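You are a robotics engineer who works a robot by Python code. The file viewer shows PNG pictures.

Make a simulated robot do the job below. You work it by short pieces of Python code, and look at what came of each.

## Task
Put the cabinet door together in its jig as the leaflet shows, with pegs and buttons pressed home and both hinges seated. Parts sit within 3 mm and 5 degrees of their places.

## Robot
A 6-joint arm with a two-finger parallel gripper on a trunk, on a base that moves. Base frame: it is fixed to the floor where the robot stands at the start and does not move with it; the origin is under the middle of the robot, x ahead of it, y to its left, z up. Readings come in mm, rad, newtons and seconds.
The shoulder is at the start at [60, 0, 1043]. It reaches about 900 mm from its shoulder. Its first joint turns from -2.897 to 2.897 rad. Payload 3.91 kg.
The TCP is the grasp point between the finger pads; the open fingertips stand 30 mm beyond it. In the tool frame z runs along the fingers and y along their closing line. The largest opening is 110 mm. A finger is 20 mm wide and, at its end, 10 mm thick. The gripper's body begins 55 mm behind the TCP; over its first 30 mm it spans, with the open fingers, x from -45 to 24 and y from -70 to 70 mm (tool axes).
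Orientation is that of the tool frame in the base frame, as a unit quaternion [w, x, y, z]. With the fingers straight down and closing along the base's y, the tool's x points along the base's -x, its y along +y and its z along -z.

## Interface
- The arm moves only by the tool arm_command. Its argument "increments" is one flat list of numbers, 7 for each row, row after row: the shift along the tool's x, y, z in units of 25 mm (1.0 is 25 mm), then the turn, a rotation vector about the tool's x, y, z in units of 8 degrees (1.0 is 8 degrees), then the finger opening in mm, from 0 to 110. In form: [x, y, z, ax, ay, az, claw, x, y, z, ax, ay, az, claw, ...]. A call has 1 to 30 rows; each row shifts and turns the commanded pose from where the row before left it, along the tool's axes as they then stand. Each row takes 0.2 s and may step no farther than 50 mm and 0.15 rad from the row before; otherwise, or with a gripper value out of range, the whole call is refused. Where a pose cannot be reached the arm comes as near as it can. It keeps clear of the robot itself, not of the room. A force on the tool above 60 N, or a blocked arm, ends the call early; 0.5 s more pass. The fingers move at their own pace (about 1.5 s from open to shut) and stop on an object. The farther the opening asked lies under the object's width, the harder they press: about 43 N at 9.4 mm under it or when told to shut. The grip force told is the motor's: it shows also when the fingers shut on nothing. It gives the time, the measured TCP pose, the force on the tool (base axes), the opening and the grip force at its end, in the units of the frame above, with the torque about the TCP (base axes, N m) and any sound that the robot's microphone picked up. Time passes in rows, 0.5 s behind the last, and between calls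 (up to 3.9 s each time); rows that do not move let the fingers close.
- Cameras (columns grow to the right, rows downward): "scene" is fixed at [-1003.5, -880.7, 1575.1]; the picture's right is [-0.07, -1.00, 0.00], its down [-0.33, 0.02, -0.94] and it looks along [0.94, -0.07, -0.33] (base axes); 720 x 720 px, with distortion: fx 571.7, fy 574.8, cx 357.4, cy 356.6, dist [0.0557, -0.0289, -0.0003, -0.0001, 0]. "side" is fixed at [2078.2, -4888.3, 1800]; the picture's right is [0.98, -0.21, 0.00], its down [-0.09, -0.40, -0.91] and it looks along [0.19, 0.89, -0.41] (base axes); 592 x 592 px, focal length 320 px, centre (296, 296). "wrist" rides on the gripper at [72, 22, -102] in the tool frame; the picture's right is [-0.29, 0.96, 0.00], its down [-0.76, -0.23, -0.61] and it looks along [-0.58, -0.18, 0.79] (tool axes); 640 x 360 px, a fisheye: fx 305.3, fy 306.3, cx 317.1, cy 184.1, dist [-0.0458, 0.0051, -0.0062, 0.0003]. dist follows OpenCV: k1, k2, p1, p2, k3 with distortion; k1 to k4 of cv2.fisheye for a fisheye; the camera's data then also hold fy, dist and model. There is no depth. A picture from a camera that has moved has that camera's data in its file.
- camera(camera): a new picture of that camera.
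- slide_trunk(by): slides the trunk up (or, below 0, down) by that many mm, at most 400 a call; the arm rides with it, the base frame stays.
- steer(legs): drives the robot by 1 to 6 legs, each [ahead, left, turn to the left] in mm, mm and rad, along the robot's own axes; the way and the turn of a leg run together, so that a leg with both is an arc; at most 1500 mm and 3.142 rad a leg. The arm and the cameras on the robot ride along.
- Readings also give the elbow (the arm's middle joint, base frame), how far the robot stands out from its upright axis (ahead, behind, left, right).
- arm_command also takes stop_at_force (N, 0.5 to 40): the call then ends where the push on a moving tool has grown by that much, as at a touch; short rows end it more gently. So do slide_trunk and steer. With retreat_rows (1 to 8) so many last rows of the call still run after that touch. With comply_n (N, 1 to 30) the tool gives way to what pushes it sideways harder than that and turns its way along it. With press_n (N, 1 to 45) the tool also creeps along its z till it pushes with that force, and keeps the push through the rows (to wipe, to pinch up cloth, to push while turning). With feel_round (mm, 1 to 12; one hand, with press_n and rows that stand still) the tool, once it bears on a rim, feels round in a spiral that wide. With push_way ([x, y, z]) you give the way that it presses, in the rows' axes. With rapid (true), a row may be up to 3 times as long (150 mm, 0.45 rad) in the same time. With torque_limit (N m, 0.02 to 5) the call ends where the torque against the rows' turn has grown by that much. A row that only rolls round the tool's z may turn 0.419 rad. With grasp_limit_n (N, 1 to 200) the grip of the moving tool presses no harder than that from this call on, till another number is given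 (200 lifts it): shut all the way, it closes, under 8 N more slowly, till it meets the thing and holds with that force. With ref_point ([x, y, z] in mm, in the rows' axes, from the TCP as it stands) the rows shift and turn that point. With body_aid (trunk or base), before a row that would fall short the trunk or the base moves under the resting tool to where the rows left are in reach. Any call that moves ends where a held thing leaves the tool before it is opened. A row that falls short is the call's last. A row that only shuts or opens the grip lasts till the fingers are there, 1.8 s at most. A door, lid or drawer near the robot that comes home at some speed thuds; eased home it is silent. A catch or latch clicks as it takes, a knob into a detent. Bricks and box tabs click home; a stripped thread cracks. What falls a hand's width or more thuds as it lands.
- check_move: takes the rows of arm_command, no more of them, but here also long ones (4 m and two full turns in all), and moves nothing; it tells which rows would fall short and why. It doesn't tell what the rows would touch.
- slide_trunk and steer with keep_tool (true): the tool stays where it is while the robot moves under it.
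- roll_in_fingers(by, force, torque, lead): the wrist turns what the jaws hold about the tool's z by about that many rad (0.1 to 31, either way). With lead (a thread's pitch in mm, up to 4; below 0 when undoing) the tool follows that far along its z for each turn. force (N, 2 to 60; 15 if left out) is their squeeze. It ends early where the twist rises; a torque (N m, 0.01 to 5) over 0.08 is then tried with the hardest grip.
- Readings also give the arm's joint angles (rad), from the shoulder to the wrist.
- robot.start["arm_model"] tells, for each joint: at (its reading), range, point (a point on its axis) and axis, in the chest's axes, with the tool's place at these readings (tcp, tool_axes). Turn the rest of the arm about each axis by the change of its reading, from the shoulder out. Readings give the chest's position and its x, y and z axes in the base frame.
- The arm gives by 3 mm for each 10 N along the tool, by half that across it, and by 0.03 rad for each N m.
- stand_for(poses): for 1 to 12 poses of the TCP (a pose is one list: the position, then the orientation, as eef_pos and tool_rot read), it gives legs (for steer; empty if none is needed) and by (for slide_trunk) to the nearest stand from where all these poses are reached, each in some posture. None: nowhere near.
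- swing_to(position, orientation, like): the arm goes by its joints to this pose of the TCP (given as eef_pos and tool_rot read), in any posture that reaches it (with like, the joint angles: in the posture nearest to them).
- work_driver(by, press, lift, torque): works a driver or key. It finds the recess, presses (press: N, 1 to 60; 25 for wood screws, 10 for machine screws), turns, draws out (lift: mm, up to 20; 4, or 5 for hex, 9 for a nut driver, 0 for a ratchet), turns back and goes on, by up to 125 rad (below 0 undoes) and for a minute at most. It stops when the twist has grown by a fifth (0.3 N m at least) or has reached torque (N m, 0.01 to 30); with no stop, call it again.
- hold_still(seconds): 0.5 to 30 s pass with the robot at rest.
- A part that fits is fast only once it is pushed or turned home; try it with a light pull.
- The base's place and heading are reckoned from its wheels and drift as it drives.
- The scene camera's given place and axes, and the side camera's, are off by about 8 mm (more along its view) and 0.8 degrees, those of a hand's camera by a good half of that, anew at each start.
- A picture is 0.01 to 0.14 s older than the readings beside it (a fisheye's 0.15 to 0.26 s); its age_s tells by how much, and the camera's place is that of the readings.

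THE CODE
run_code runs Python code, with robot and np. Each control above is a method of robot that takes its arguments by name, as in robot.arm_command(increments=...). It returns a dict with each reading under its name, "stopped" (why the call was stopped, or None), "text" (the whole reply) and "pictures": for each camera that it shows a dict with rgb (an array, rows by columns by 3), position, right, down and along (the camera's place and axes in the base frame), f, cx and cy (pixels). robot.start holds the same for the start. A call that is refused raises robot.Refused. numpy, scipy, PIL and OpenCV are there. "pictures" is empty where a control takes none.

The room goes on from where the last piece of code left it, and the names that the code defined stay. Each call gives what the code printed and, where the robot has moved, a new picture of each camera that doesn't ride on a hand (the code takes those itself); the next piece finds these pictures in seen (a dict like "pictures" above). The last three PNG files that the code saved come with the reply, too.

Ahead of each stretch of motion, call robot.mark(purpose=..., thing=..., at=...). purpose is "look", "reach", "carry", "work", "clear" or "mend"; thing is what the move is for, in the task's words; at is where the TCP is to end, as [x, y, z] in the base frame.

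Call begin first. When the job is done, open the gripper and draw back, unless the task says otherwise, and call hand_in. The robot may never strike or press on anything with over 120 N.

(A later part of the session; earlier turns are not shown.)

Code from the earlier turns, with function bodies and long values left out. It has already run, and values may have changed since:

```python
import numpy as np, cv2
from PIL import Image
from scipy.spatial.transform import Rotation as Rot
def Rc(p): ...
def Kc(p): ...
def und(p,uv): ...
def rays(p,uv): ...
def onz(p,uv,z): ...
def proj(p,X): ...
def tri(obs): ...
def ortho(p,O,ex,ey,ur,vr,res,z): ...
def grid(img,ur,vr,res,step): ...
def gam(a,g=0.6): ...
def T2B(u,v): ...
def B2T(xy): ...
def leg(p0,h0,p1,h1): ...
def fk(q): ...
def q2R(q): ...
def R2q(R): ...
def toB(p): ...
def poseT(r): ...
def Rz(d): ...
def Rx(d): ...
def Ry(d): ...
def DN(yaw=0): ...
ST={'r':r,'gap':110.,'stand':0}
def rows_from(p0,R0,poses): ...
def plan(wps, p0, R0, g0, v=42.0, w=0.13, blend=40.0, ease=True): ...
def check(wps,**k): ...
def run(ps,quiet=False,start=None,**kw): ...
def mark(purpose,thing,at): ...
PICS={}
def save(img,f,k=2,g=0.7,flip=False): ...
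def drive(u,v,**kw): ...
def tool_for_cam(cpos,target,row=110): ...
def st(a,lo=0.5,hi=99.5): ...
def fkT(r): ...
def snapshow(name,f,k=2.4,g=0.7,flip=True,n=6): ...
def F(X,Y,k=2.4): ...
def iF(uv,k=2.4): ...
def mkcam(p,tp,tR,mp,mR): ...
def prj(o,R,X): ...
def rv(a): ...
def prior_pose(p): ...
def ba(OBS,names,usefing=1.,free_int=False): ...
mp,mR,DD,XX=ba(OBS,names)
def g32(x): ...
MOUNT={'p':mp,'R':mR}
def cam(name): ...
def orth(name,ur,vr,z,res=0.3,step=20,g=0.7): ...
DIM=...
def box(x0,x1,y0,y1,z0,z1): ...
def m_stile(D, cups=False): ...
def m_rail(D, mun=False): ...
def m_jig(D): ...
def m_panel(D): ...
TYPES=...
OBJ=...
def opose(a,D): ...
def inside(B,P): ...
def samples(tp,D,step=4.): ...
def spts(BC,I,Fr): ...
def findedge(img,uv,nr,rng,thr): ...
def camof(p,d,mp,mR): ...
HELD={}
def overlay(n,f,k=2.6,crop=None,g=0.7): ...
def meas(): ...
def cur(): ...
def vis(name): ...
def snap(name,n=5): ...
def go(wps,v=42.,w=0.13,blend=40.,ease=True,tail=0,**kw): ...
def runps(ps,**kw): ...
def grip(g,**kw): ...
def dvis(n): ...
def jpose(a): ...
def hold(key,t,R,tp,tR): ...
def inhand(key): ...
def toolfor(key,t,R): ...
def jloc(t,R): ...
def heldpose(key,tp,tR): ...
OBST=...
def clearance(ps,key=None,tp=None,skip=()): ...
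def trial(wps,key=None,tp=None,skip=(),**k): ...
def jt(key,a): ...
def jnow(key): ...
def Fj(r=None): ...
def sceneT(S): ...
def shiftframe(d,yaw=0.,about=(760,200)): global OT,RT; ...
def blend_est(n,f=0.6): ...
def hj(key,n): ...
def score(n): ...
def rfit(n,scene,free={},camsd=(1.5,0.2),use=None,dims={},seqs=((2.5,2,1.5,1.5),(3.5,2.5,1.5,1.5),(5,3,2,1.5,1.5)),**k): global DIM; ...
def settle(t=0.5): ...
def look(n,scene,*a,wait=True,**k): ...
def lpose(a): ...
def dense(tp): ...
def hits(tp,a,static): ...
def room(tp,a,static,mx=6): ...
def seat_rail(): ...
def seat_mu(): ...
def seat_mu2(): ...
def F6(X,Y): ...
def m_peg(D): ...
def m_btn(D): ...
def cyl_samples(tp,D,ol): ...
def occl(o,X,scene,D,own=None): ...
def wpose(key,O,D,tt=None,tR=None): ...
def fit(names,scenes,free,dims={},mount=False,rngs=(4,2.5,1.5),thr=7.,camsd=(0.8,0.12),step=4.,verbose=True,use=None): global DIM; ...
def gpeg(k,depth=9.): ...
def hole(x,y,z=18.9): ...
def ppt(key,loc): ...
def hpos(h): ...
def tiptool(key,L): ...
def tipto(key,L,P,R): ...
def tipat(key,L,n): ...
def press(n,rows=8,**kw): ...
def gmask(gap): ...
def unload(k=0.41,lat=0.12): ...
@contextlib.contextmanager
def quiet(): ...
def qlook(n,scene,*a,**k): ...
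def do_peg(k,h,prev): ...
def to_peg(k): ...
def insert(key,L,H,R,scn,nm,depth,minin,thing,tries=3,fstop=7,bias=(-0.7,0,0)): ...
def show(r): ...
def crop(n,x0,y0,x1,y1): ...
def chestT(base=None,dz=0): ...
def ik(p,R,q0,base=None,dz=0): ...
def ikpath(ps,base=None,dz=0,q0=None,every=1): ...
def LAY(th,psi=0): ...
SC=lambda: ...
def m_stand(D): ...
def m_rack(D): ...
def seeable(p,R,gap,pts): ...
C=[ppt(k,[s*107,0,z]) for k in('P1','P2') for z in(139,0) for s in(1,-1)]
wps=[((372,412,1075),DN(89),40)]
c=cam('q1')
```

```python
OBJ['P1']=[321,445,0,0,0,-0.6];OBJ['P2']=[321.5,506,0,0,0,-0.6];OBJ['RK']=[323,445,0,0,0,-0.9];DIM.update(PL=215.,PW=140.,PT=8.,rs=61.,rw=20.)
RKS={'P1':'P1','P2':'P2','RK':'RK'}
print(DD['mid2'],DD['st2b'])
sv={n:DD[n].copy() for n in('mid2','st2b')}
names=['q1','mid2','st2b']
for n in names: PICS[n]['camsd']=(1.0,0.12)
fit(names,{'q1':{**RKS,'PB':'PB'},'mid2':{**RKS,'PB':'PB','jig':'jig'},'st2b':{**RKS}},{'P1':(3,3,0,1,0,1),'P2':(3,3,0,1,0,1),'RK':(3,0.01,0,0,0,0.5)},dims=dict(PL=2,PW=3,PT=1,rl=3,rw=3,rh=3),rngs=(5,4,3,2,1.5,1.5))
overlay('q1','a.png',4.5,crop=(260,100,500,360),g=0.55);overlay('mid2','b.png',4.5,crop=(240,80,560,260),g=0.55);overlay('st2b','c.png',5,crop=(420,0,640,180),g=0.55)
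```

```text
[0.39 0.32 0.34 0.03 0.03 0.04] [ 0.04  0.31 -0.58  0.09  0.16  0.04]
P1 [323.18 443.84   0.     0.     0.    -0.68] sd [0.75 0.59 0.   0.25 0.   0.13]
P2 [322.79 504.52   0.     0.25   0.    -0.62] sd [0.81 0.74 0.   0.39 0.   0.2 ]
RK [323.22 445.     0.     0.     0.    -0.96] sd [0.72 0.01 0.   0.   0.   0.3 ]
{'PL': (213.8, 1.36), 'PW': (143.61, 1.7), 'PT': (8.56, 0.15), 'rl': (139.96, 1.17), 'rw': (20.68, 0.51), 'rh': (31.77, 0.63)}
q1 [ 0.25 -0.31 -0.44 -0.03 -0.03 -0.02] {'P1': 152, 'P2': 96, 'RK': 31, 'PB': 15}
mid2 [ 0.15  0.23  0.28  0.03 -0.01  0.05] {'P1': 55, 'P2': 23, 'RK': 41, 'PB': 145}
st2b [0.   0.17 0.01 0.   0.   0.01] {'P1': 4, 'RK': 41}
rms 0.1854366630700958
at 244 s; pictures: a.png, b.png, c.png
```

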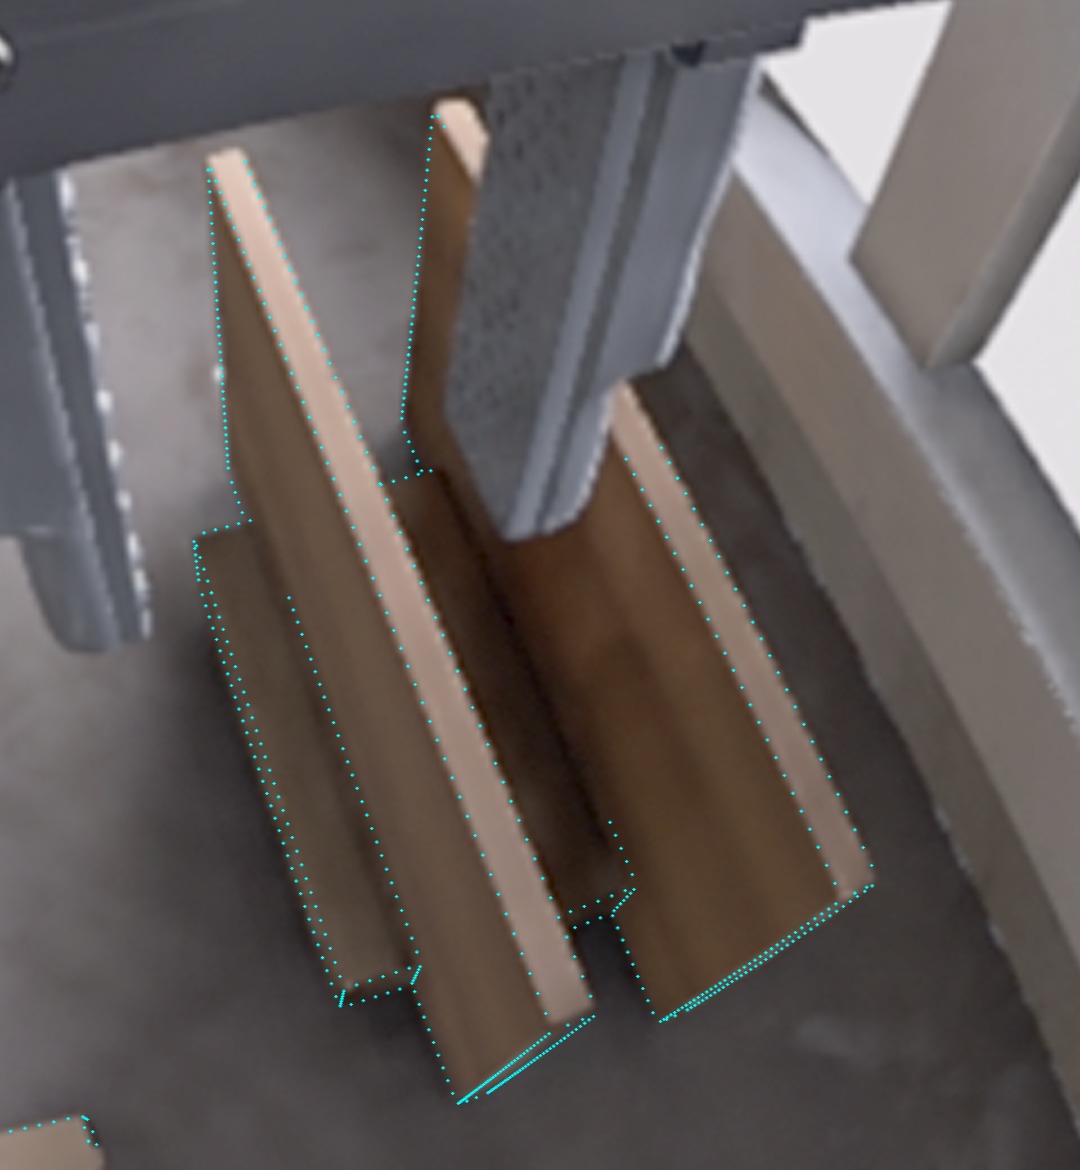

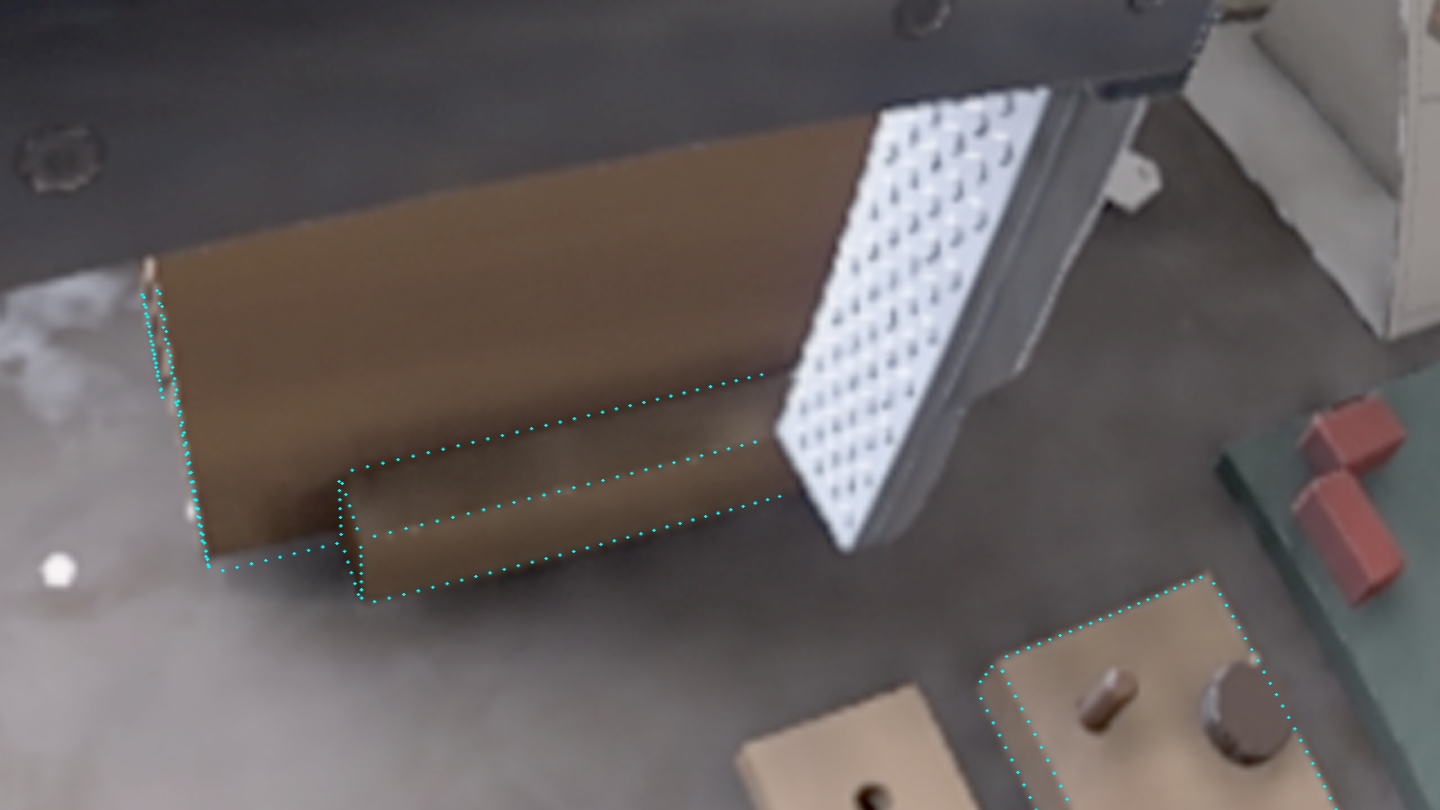

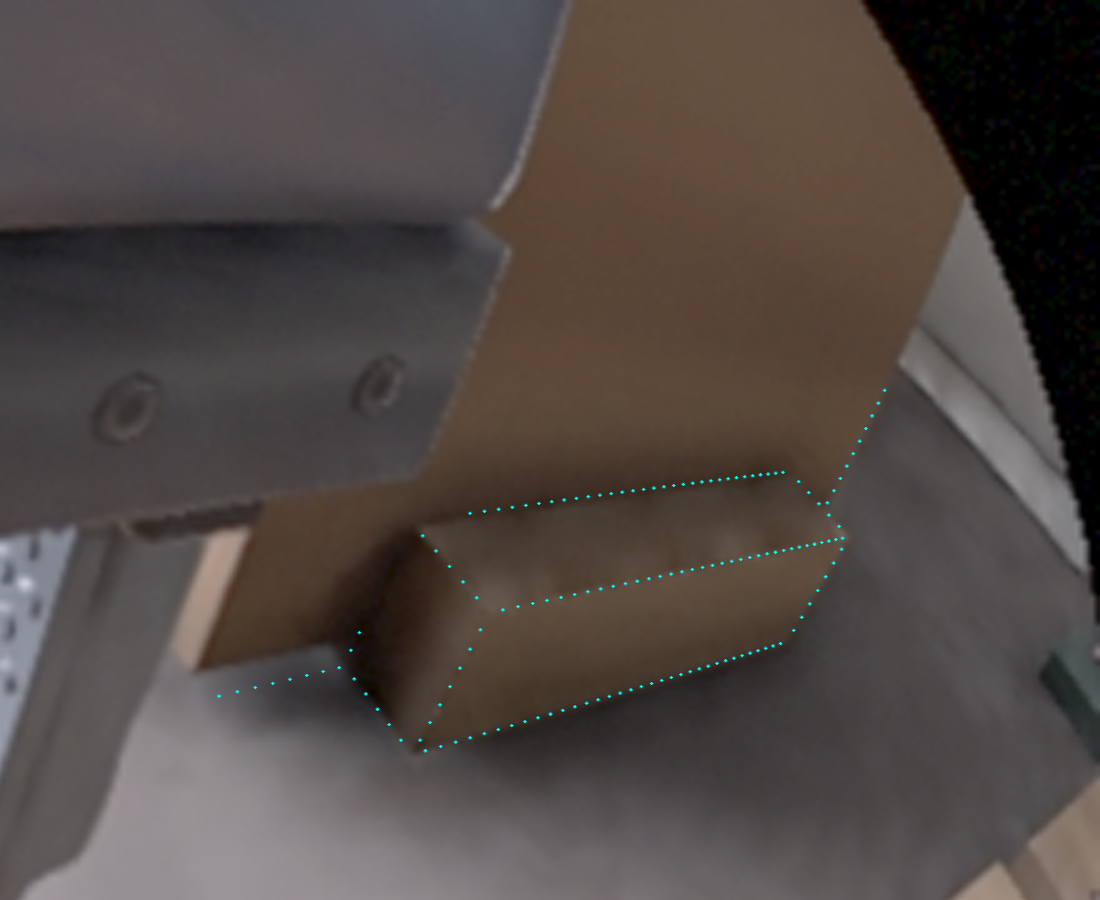

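```python
for k in('P1','P2'): OBJ[k][2]=6
DIM.update(PW=139.,PL=214.)
OBJ['P1'][0]=322;OBJ['P2'][0]=322.5
fit(names,{'q1':{**RKS,'PB':'PB'},'mid2':{**RKS,'PB':'PB','jig':'jig'},'st2b':{**RKS}},{'P1':(3,3,2,1,0,1),'P2':(3,3,0,1,0,1),'RK':(3,0.01,0,0,0,0.5)},dims=dict(PL=0.7,PW=0.7,PT=1,rl=3,rw=3,rh=3),rngs=(3,2,1.5,1.5))
def otop(n,k,z,hw=14):
    t,R=wpose(k,OBJ,DIM);ims=[]
    for s in(-1,1):
        e=t+R@np.array([s*107,0,0]);u0=int(round(e[0]/5)*5);v0=int(round(e[1]/5)*5)
        ims.append(np.array(orth(n,(u0-15,u0+15),(v0-15,v0+15),z,res=0.05,step=5,g=0.6)))
    return np.concatenate(ims,1)
Image.fromarray(np.concatenate([otop('q1','P1',943.4),otop('q1','P2',943.4)],0)).save('a.png')
overlay('mid2','b.png',4.5,crop=(240,80,560,260),g=0.55);overlay('st2b','c.png',5,crop=(420,0,640,180),g=0.55)
```

```text
P1 [323.58 443.88   6.86   0.01   0.    -0.7 ] sd [0.56 0.68 0.96 0.2  0.   0.13]
P2 [323.33 504.12   6.     0.05   0.    -0.72] sd [0.68 0.81 0.   0.29 0.   0.19]
RK [323.09 445.     0.     0.     0.    -0.95] sd [0.67 0.01 0.   0.   0.   0.3 ]
{'PL': (213.91, 0.68), 'PW': (139.06, 0.66), 'PT': (8.52, 0.14), 'rl': (140.04, 1.15), 'rw': (20.81, 0.49), 'rh': (31.97, 0.6)}
q1 [ 0.29  0.05  0.1   0.01 -0.01 -0.  ] {'P1': 151, 'P2': 94, 'RK': 17, 'PB': 15}
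mid2 [ 0.38  0.39 -0.03  0.03 -0.02  0.03] {'P1': 58, 'P2': 21, 'RK': 40, 'PB': 145}
st2b [ 0.01  0.05 -0.04 -0.   -0.    0.01] {'P1': 10, 'RK': 43}
rms 0.16049013539054297
at 244 s; pictures: a.png, b.png, c.png
```

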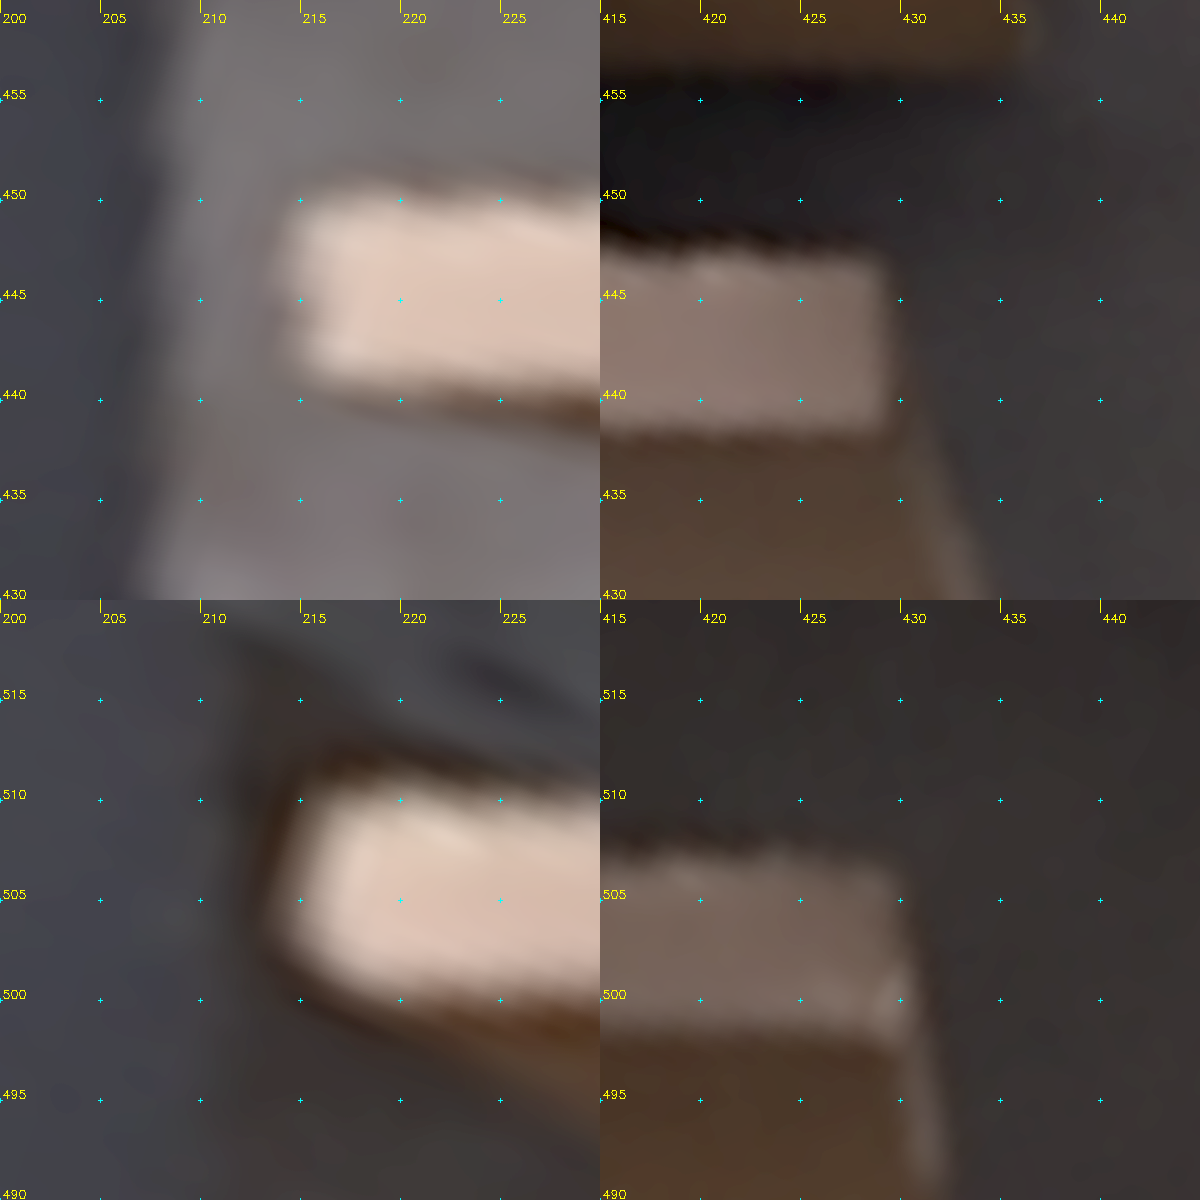

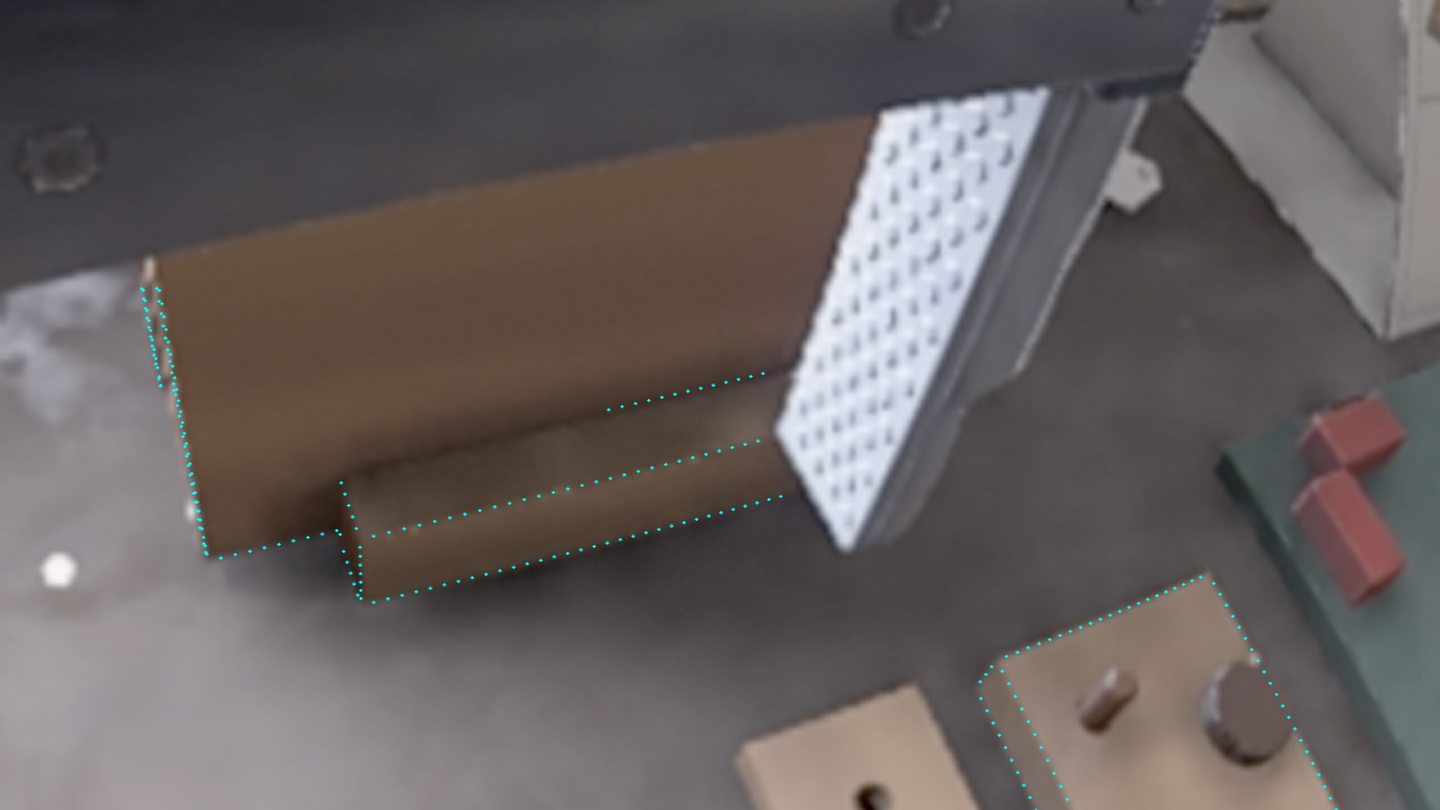

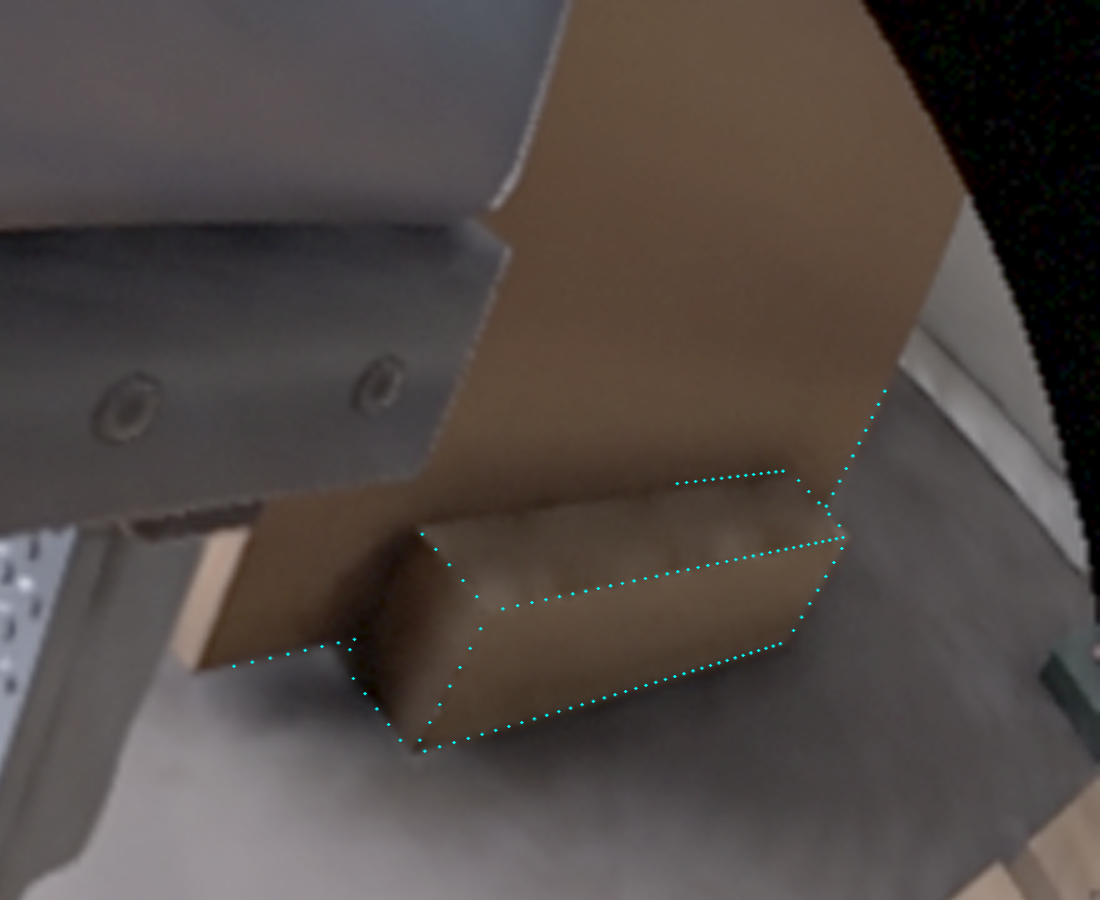

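```python
OBJ['P1']=[322.8,443.9,6.3,0,0,-0.72];OBJ['P2']=[323.3,504.1,6.3,0,0,-0.72];DIM.update(PL=214.,PW=139.,PT=8.6)
for n in names: PICS[n].pop('camsd')
pR=DN(90-0.72)
def gpan(k,depth=22): return ppt(k,[0,0,DIM['PW']+30-depth])-pR@np.array([0,-0.5,0])
ST['est']=vis('q1')
gp=gpan('P1');print(gp)
wps=[(gp+[0,0,52],pR,40),(gp,pR,40)]
trial(wps,skip=('panels',),v=30,blend=25)
go(wps,v=30,blend=25)
look('q2',RKS,camsd=(1.2,0.15))
overlay('q2','a.png',4.5,crop=(220,100,500,360),g=0.55)
```

```text
[322.79 443.4  951.7 ]
clearance {'hingeA': (290, 5), 'hingeB': (188, 5), 'pegs': (135, 5), 'chest': (398, 5), 'armbase': (411, 0), 'leaflet': (258, 5)}
6 every row is in reach
t 245.9 TCP [320.1 442.6 951.9] eul [ 0.1  0.  89.2] F [-0.4  0.3 -0.2] Tq [0.03 0.   0.01] gap 40.4 0.1 stop 
   meas-target [-2.74 -0.82  0.2 ] [-0.04  0.11 -0.04] rows 6
q2 [ 1.05  0.14  1.11  0.18 -0.02 -0.01] {'P1': 78, 'P2': 81, 'RK': 52}
rms 0.35594808461903976 score 0.661
vis [321.17 442.85 952.98] -est [-1.62 -0.55  1.28] [ 0.26  0.06 -0.02] q [-0.229, 1.038, 0.0, 0.92, 0.002, 1.18, -1.335]
at 246 s; pictures: scene, side, a.png
```

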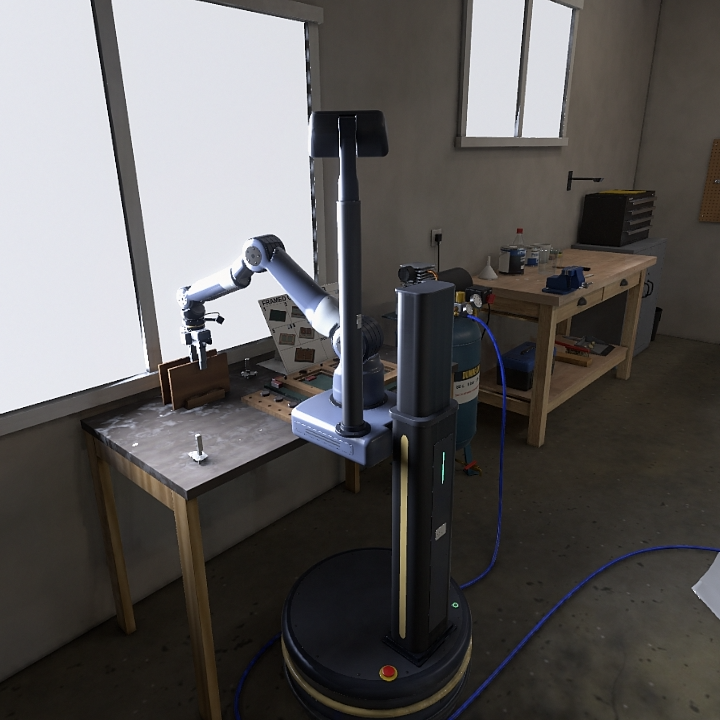

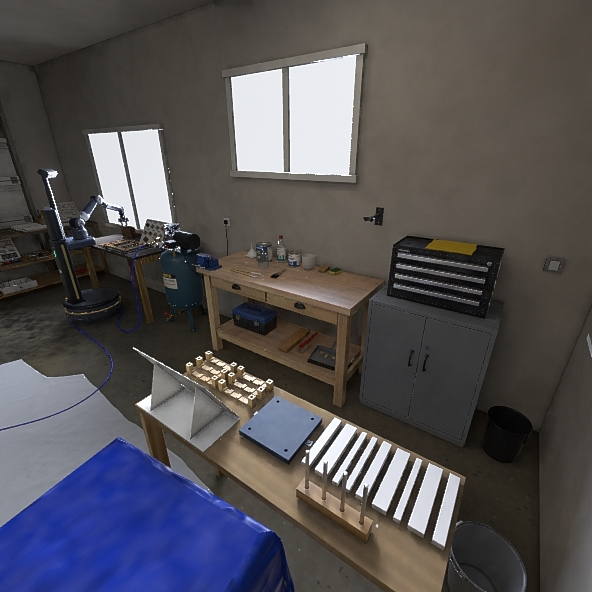

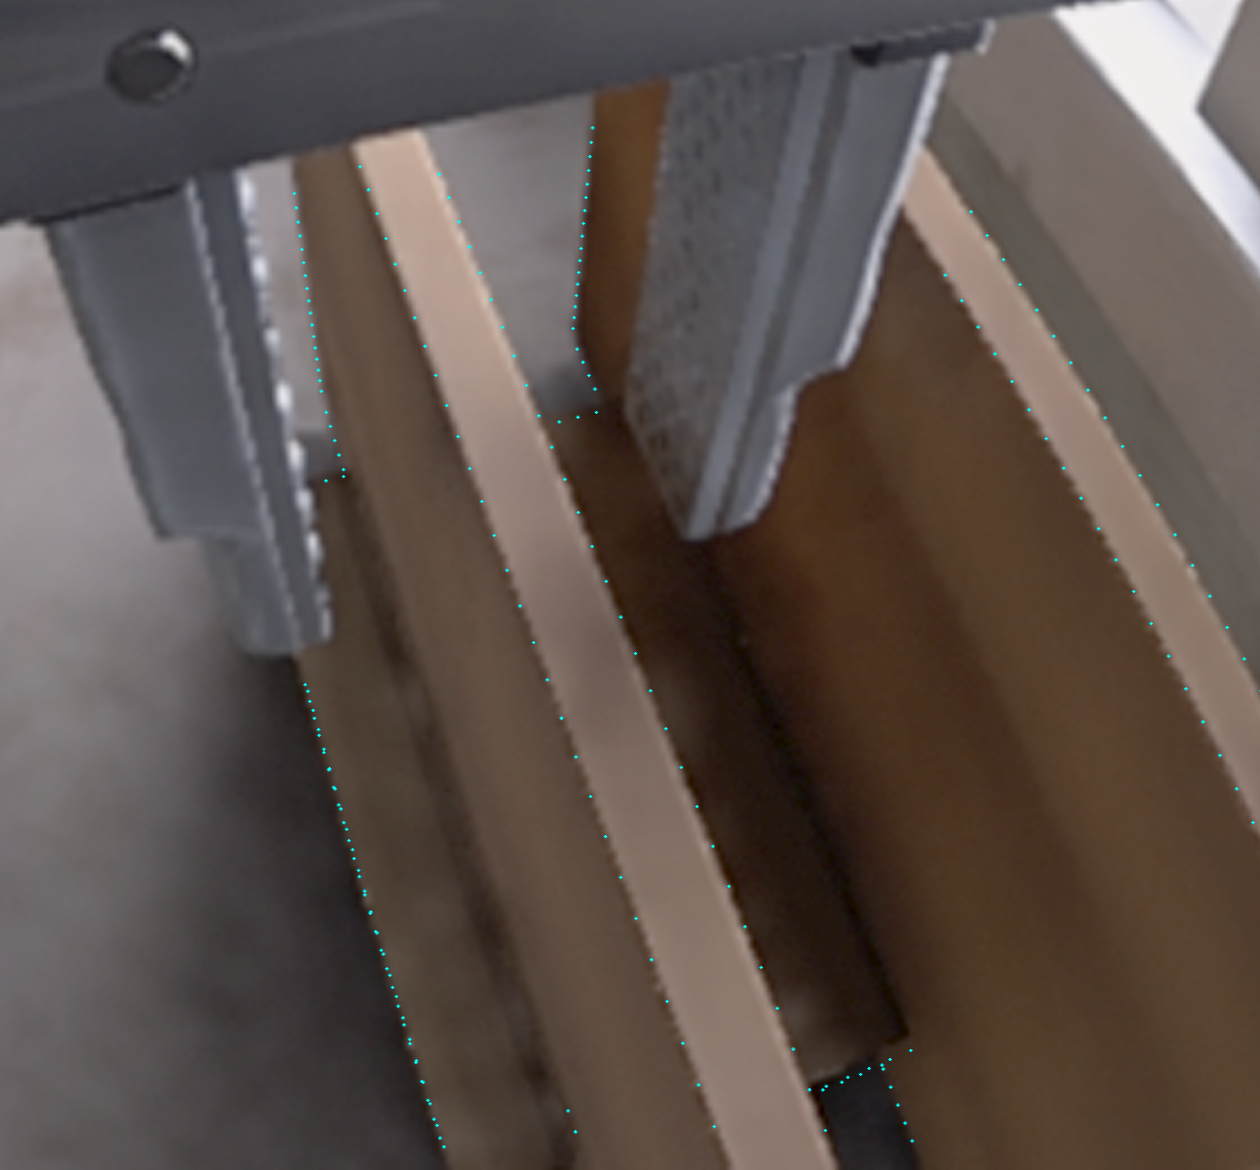

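```python
DIM.update(ry=6.3,rw=19.5,rs=60.3);OBJ['RK'][1]=444.2
names=['q1','q2','mid2','st2b']
sc={'q1':{**RKS,'PB':'PB'},'q2':RKS,'mid2':{**RKS,'PB':'PB','jig':'jig'},'st2b':{**RKS}}
fit(names,sc,{'P1':(0.4,2,0.7,0.7,0,0.5),'P2':(0.4,2,0.01,0.7,0,0.5),'RK':(2,1,0,0,0,0.5)},dims=dict(PW=0.7,PT=1,rl=3,rw=3,rh=3,ry=1,rs=0.5),rngs=(3,2,1.5,1.5),camsd=(1.0,0.12))
overlay('q2','a.png',4.5,crop=(220,100,540,360),g=0.5)
t,R=vis('q2');print(t,Rot.from_matrix(R@pR.T).as_rotvec(degrees=True));print(R.T@(ppt('P1',[0,0,DIM['PW']])-t))
print(fkT(ST['r'])[0],PICS['q2']['prior'][0],PICS['q1']['prior'][0],vis('q1')[0])
```

```text
P1 [323.14 443.79   6.54  -0.1    0.    -0.73] sd [0.28 0.47 0.51 0.14 0.   0.1 ]
P2 [323.2  503.76   6.3   -0.04   0.    -0.71] sd [0.32 0.53 0.01 0.21 0.   0.13]
RK [323.15 444.23   0.     0.     0.    -0.93] sd [0.69 0.81 0.   0.   0.   0.21]
{'PW': (138.89, 0.6), 'PT': (8.25, 0.09), 'rl': (140.14, 1.17), 'rw': (18.9, 0.78), 'rh': (31.96, 0.6), 'ry': (6.27, 0.81), 'rs': (60.3, 0.5)}
q1 [ 0.25  0.19 -0.16 -0.01  0.    0.01] {'P1': 147, 'P2': 94, 'RK': 9, 'PB': 15}
q2 [ 0.59  0.48  0.52  0.05 -0.04 -0.01] {'P1': 79, 'P2': 82, 'RK': 51}
mid2 [ 0.04  0.17  0.27  0.02 -0.03  0.06] {'P1': 58, 'P2': 20, 'RK': 42, 'PB': 145}
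st2b [ 0.04 -0.05 -0.07 -0.   -0.    0.01] {'P1': 9, 'RK': 43}
rms 0.1942430102012221
[320.71 443.19 952.38] [ 0.13  0.04 -0.02]
[ 2.43 -0.84  8.55]
[320.48 443.7  952.  ] [320.12 442.71 951.86] [ 373.09  411.34 1074.76] [ 373.34  411.53 1074.6 ]
at 246 s; pictures: a.png
```

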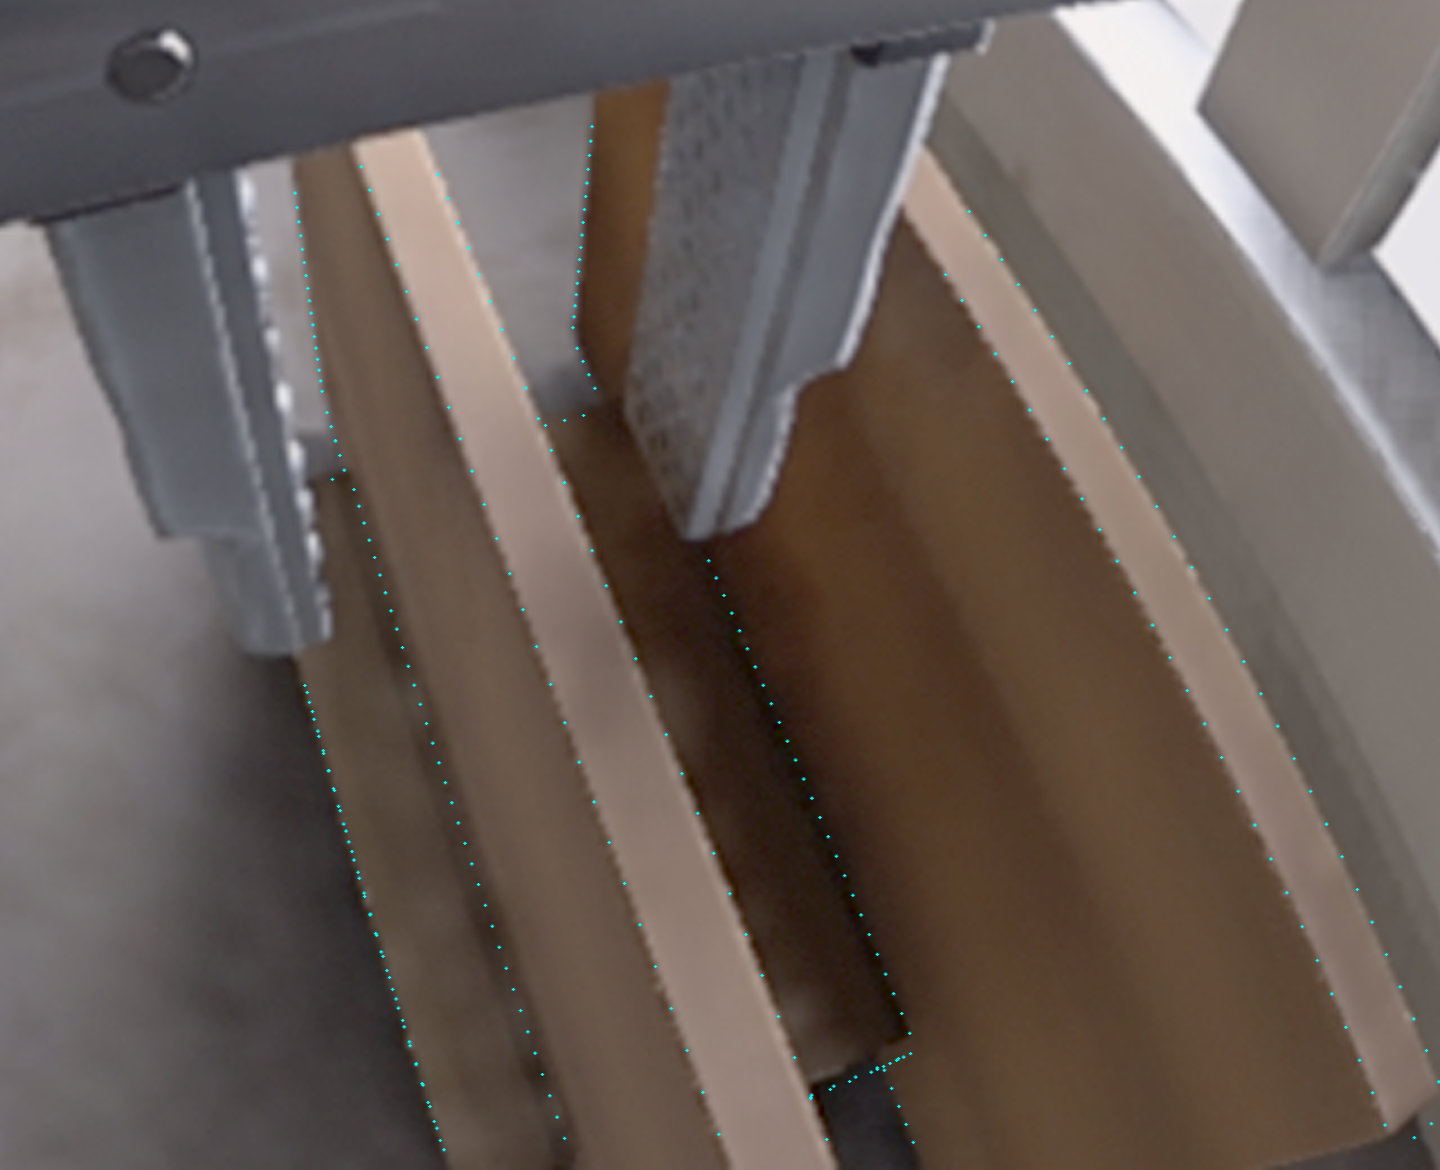

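```python
a=np.concatenate([np.array(orth(n,(410,440),(488,518),943.7,res=0.05,step=5,g=0.5)) for n in('q1','q2')],1)
b=np.concatenate([np.array(orth(n,(380,410),(455,485),830.4,res=0.05,step=5,g=0.4)) for n in('q1','q2')],1)
Image.fromarray(np.concatenate([a,b],0)).save('a.png')
a=np.concatenate([np.array(orth(n,(235,275),(415,495),830.4,res=0.08,step=5,g=0.5)) for n in('q1','q2')],1);Image.fromarray(a).save('b.png')
```

```text
at 246 s; pictures: a.png, b.png
```

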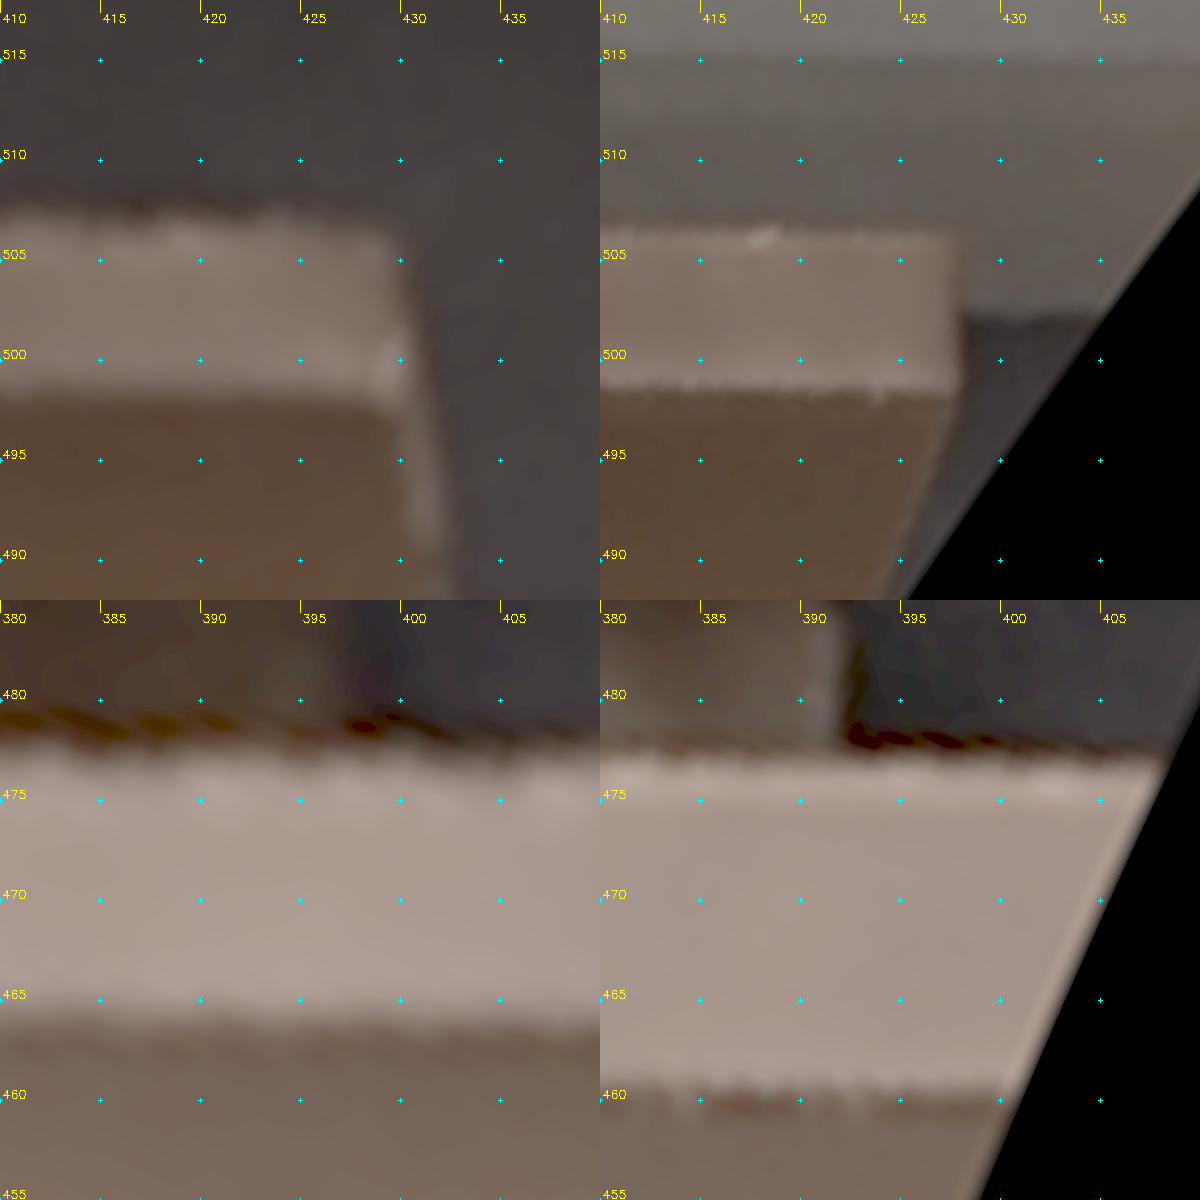

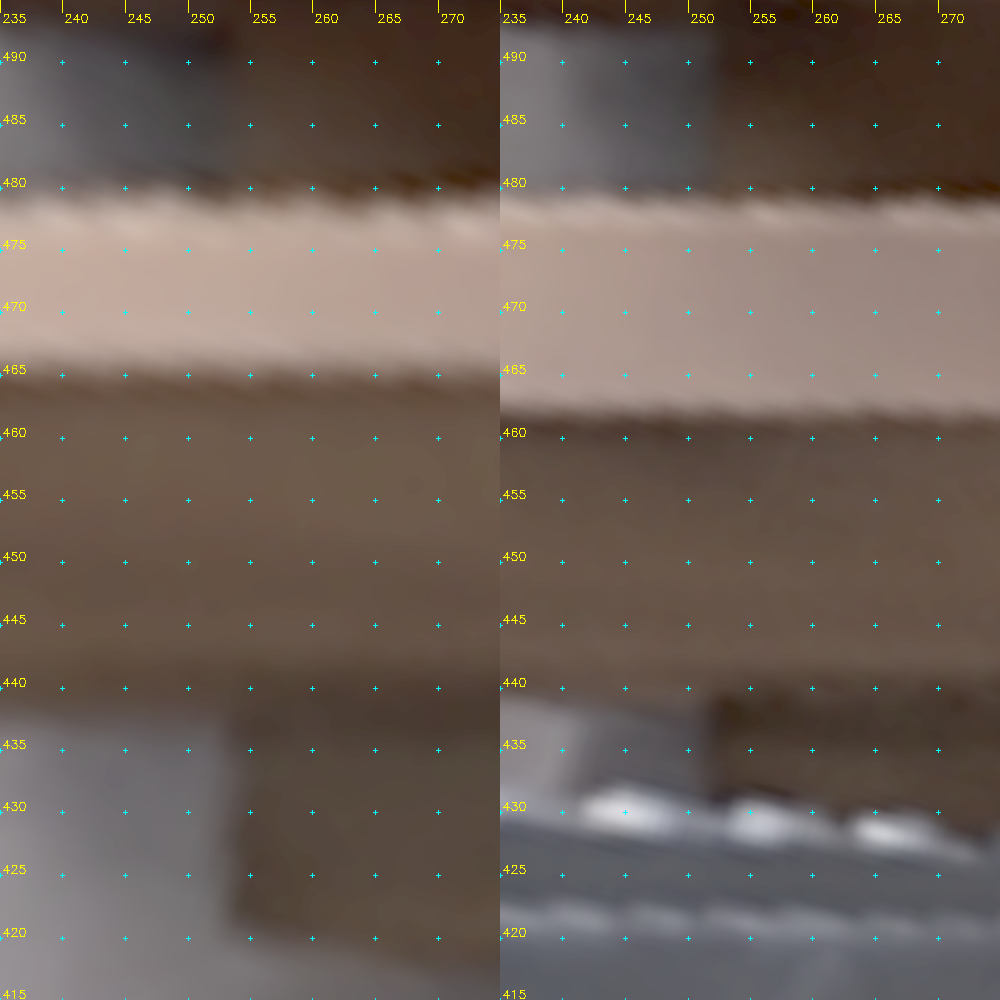

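```python
DIM['PT']=8.1
grip(0)
snap('q3');overlay_=save(PICS['q3']['rgb'],'a.png',2.6,g=0.55,flip=True)
HELD['@P1']=np.diag([1.,-1,-1]);OBJ['@P1']=[0.4,-0.5,147.5,0,0,0]
def PV(key): a=OBJ[key];return np.array([a[0],a[1]+DIM['PT']/2,a[2]])
def J(x,y,z): return jpose([x,y,z,0,0,0])[0]
def pvpose(key,x,y,z,th,psi=0): R=LAY(th,psi);return J(x,y,z)-R@PV(key),R
OBST.pop('panels');OBST.update(P2=(215,431,498,510,790,945),rack=(253,394,418,530,790,831),frame=(555,962,45,352,790,841))
p0,R0=cur()
wps=[(p0+[0,0,56],pR),((380,362,1022),Rz(-14)@pR),pvpose('@P1',45,5,58,55,36),pvpose('@P1',121,0,30,35,15)]
trial(wps,'@P1','P1',v=36,w=0.11,blend=25)
ikpath(plan(wps,*cur(),0,v=36,w=0.11,blend=25),every=2)
```

```text
t 247.4 TCP [320.1 442.9 952.4] eul [ 0.   0.  89.2] F [ 0.6 -0.6  0.1] Tq [ 0.01  0.01 -0.02] gap 8.4 42.7 stop 
   meas-target [-1.12  0.01 -0.58] [-0.26 -0.06 -0.02] rows 1
clearance {'hingeA': (279, 3), 'hingeB': (97, 1), 'pegs': (36, 9), 'P2': (45, 0), 'rack': (0, 0), 'frame': (0, 21), 'chest': (82, 21), 'armbase': (165, 15), 'leaflet': (99, 13)}
22 every row is in reach
0 [321. 443. 972.] [-0.23  1.01  0.91  0.    1.21 -1.34] err 0.0 dq 0.03 wrist [ 321.  442. 1177.] elbow [ 389.  145. 1321.]
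2 [ 344.  411. 1014.] [-0.2   0.86  1.06  0.    1.22 -1.27] err 0.0 dq 0.14 wrist [ 344.  411. 1219.] elbow [ 404.  111. 1362.]
4 [ 388.  359. 1021.] [-0.14  0.7   1.32 -0.01  1.11 -1.16] err 0.0 dq 0.12 wrist [ 387.  357. 1226.] elbow [ 425.   70. 1400.]
6 [ 447.  323. 1016.] [-0.05  0.58  1.54 -0.09  0.93 -1.08] err 0.0 dq 0.1 wrist [ 432.  305. 1220.] elbow [ 445.   35. 1422.]
8 [ 506.  289. 1011.] [ 0.05  0.49  1.72 -0.2   0.76 -1.  ] err 0.0 dq 0.09 wrist [ 477.  255. 1211.] elbow [ 462.    5. 1437.]
10 [ 566.  254. 1006.] [ 0.18  0.43  1.87 -0.32  0.6  -0.9 ] err 0.0 dq 0.08 wrist [ 520.  208. 1200.] elbow [ 476.  -19. 1446.]
12 [ 625.  220. 1001.] [ 0.34  0.39  1.98 -0.48  0.44 -0.78] err 0.0 dq 0.09 wrist [ 562.  164. 1188.] elbow [ 490.  -36. 1450.]
14 [685. 185. 996.] [ 0.52  0.39  2.06 -0.76  0.27 -0.55] err 0.0 dq 0.16 wrist [ 604.  122. 1173.] elbow [ 508.  -44. 1450.]
16 [737. 159. 983.] [ 0.66  0.45  2.1  -1.64  0.19  0.33] err 0.0 dq 0.66 wrist [ 635.   92. 1148.] elbow [ 534.  -37. 1443.]
18 [750. 161. 960.] [ 0.59  0.58  2.11 -2.13  0.46  1.01] err 0.0 dq 0.23 wrist [ 618.  103. 1106.] elbow [ 552.    6. 1422.]
20 [762. 166. 934.] [ 0.52  0.76  2.08 -2.15  0.73  1.25] err 0.0 dq 0.13 wrist [ 604.  121. 1057.] elbow [ 567.   59. 1386.]
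21 [764. 167. 928.] [ 0.5   0.8   2.06 -2.14  0.79  1.28] err 0.0 dq 0.06 wrist [ 601.  126. 1045.] elbow [ 570.   71. 1377.]
at 247 s; pictures: scene, side, a.png
```

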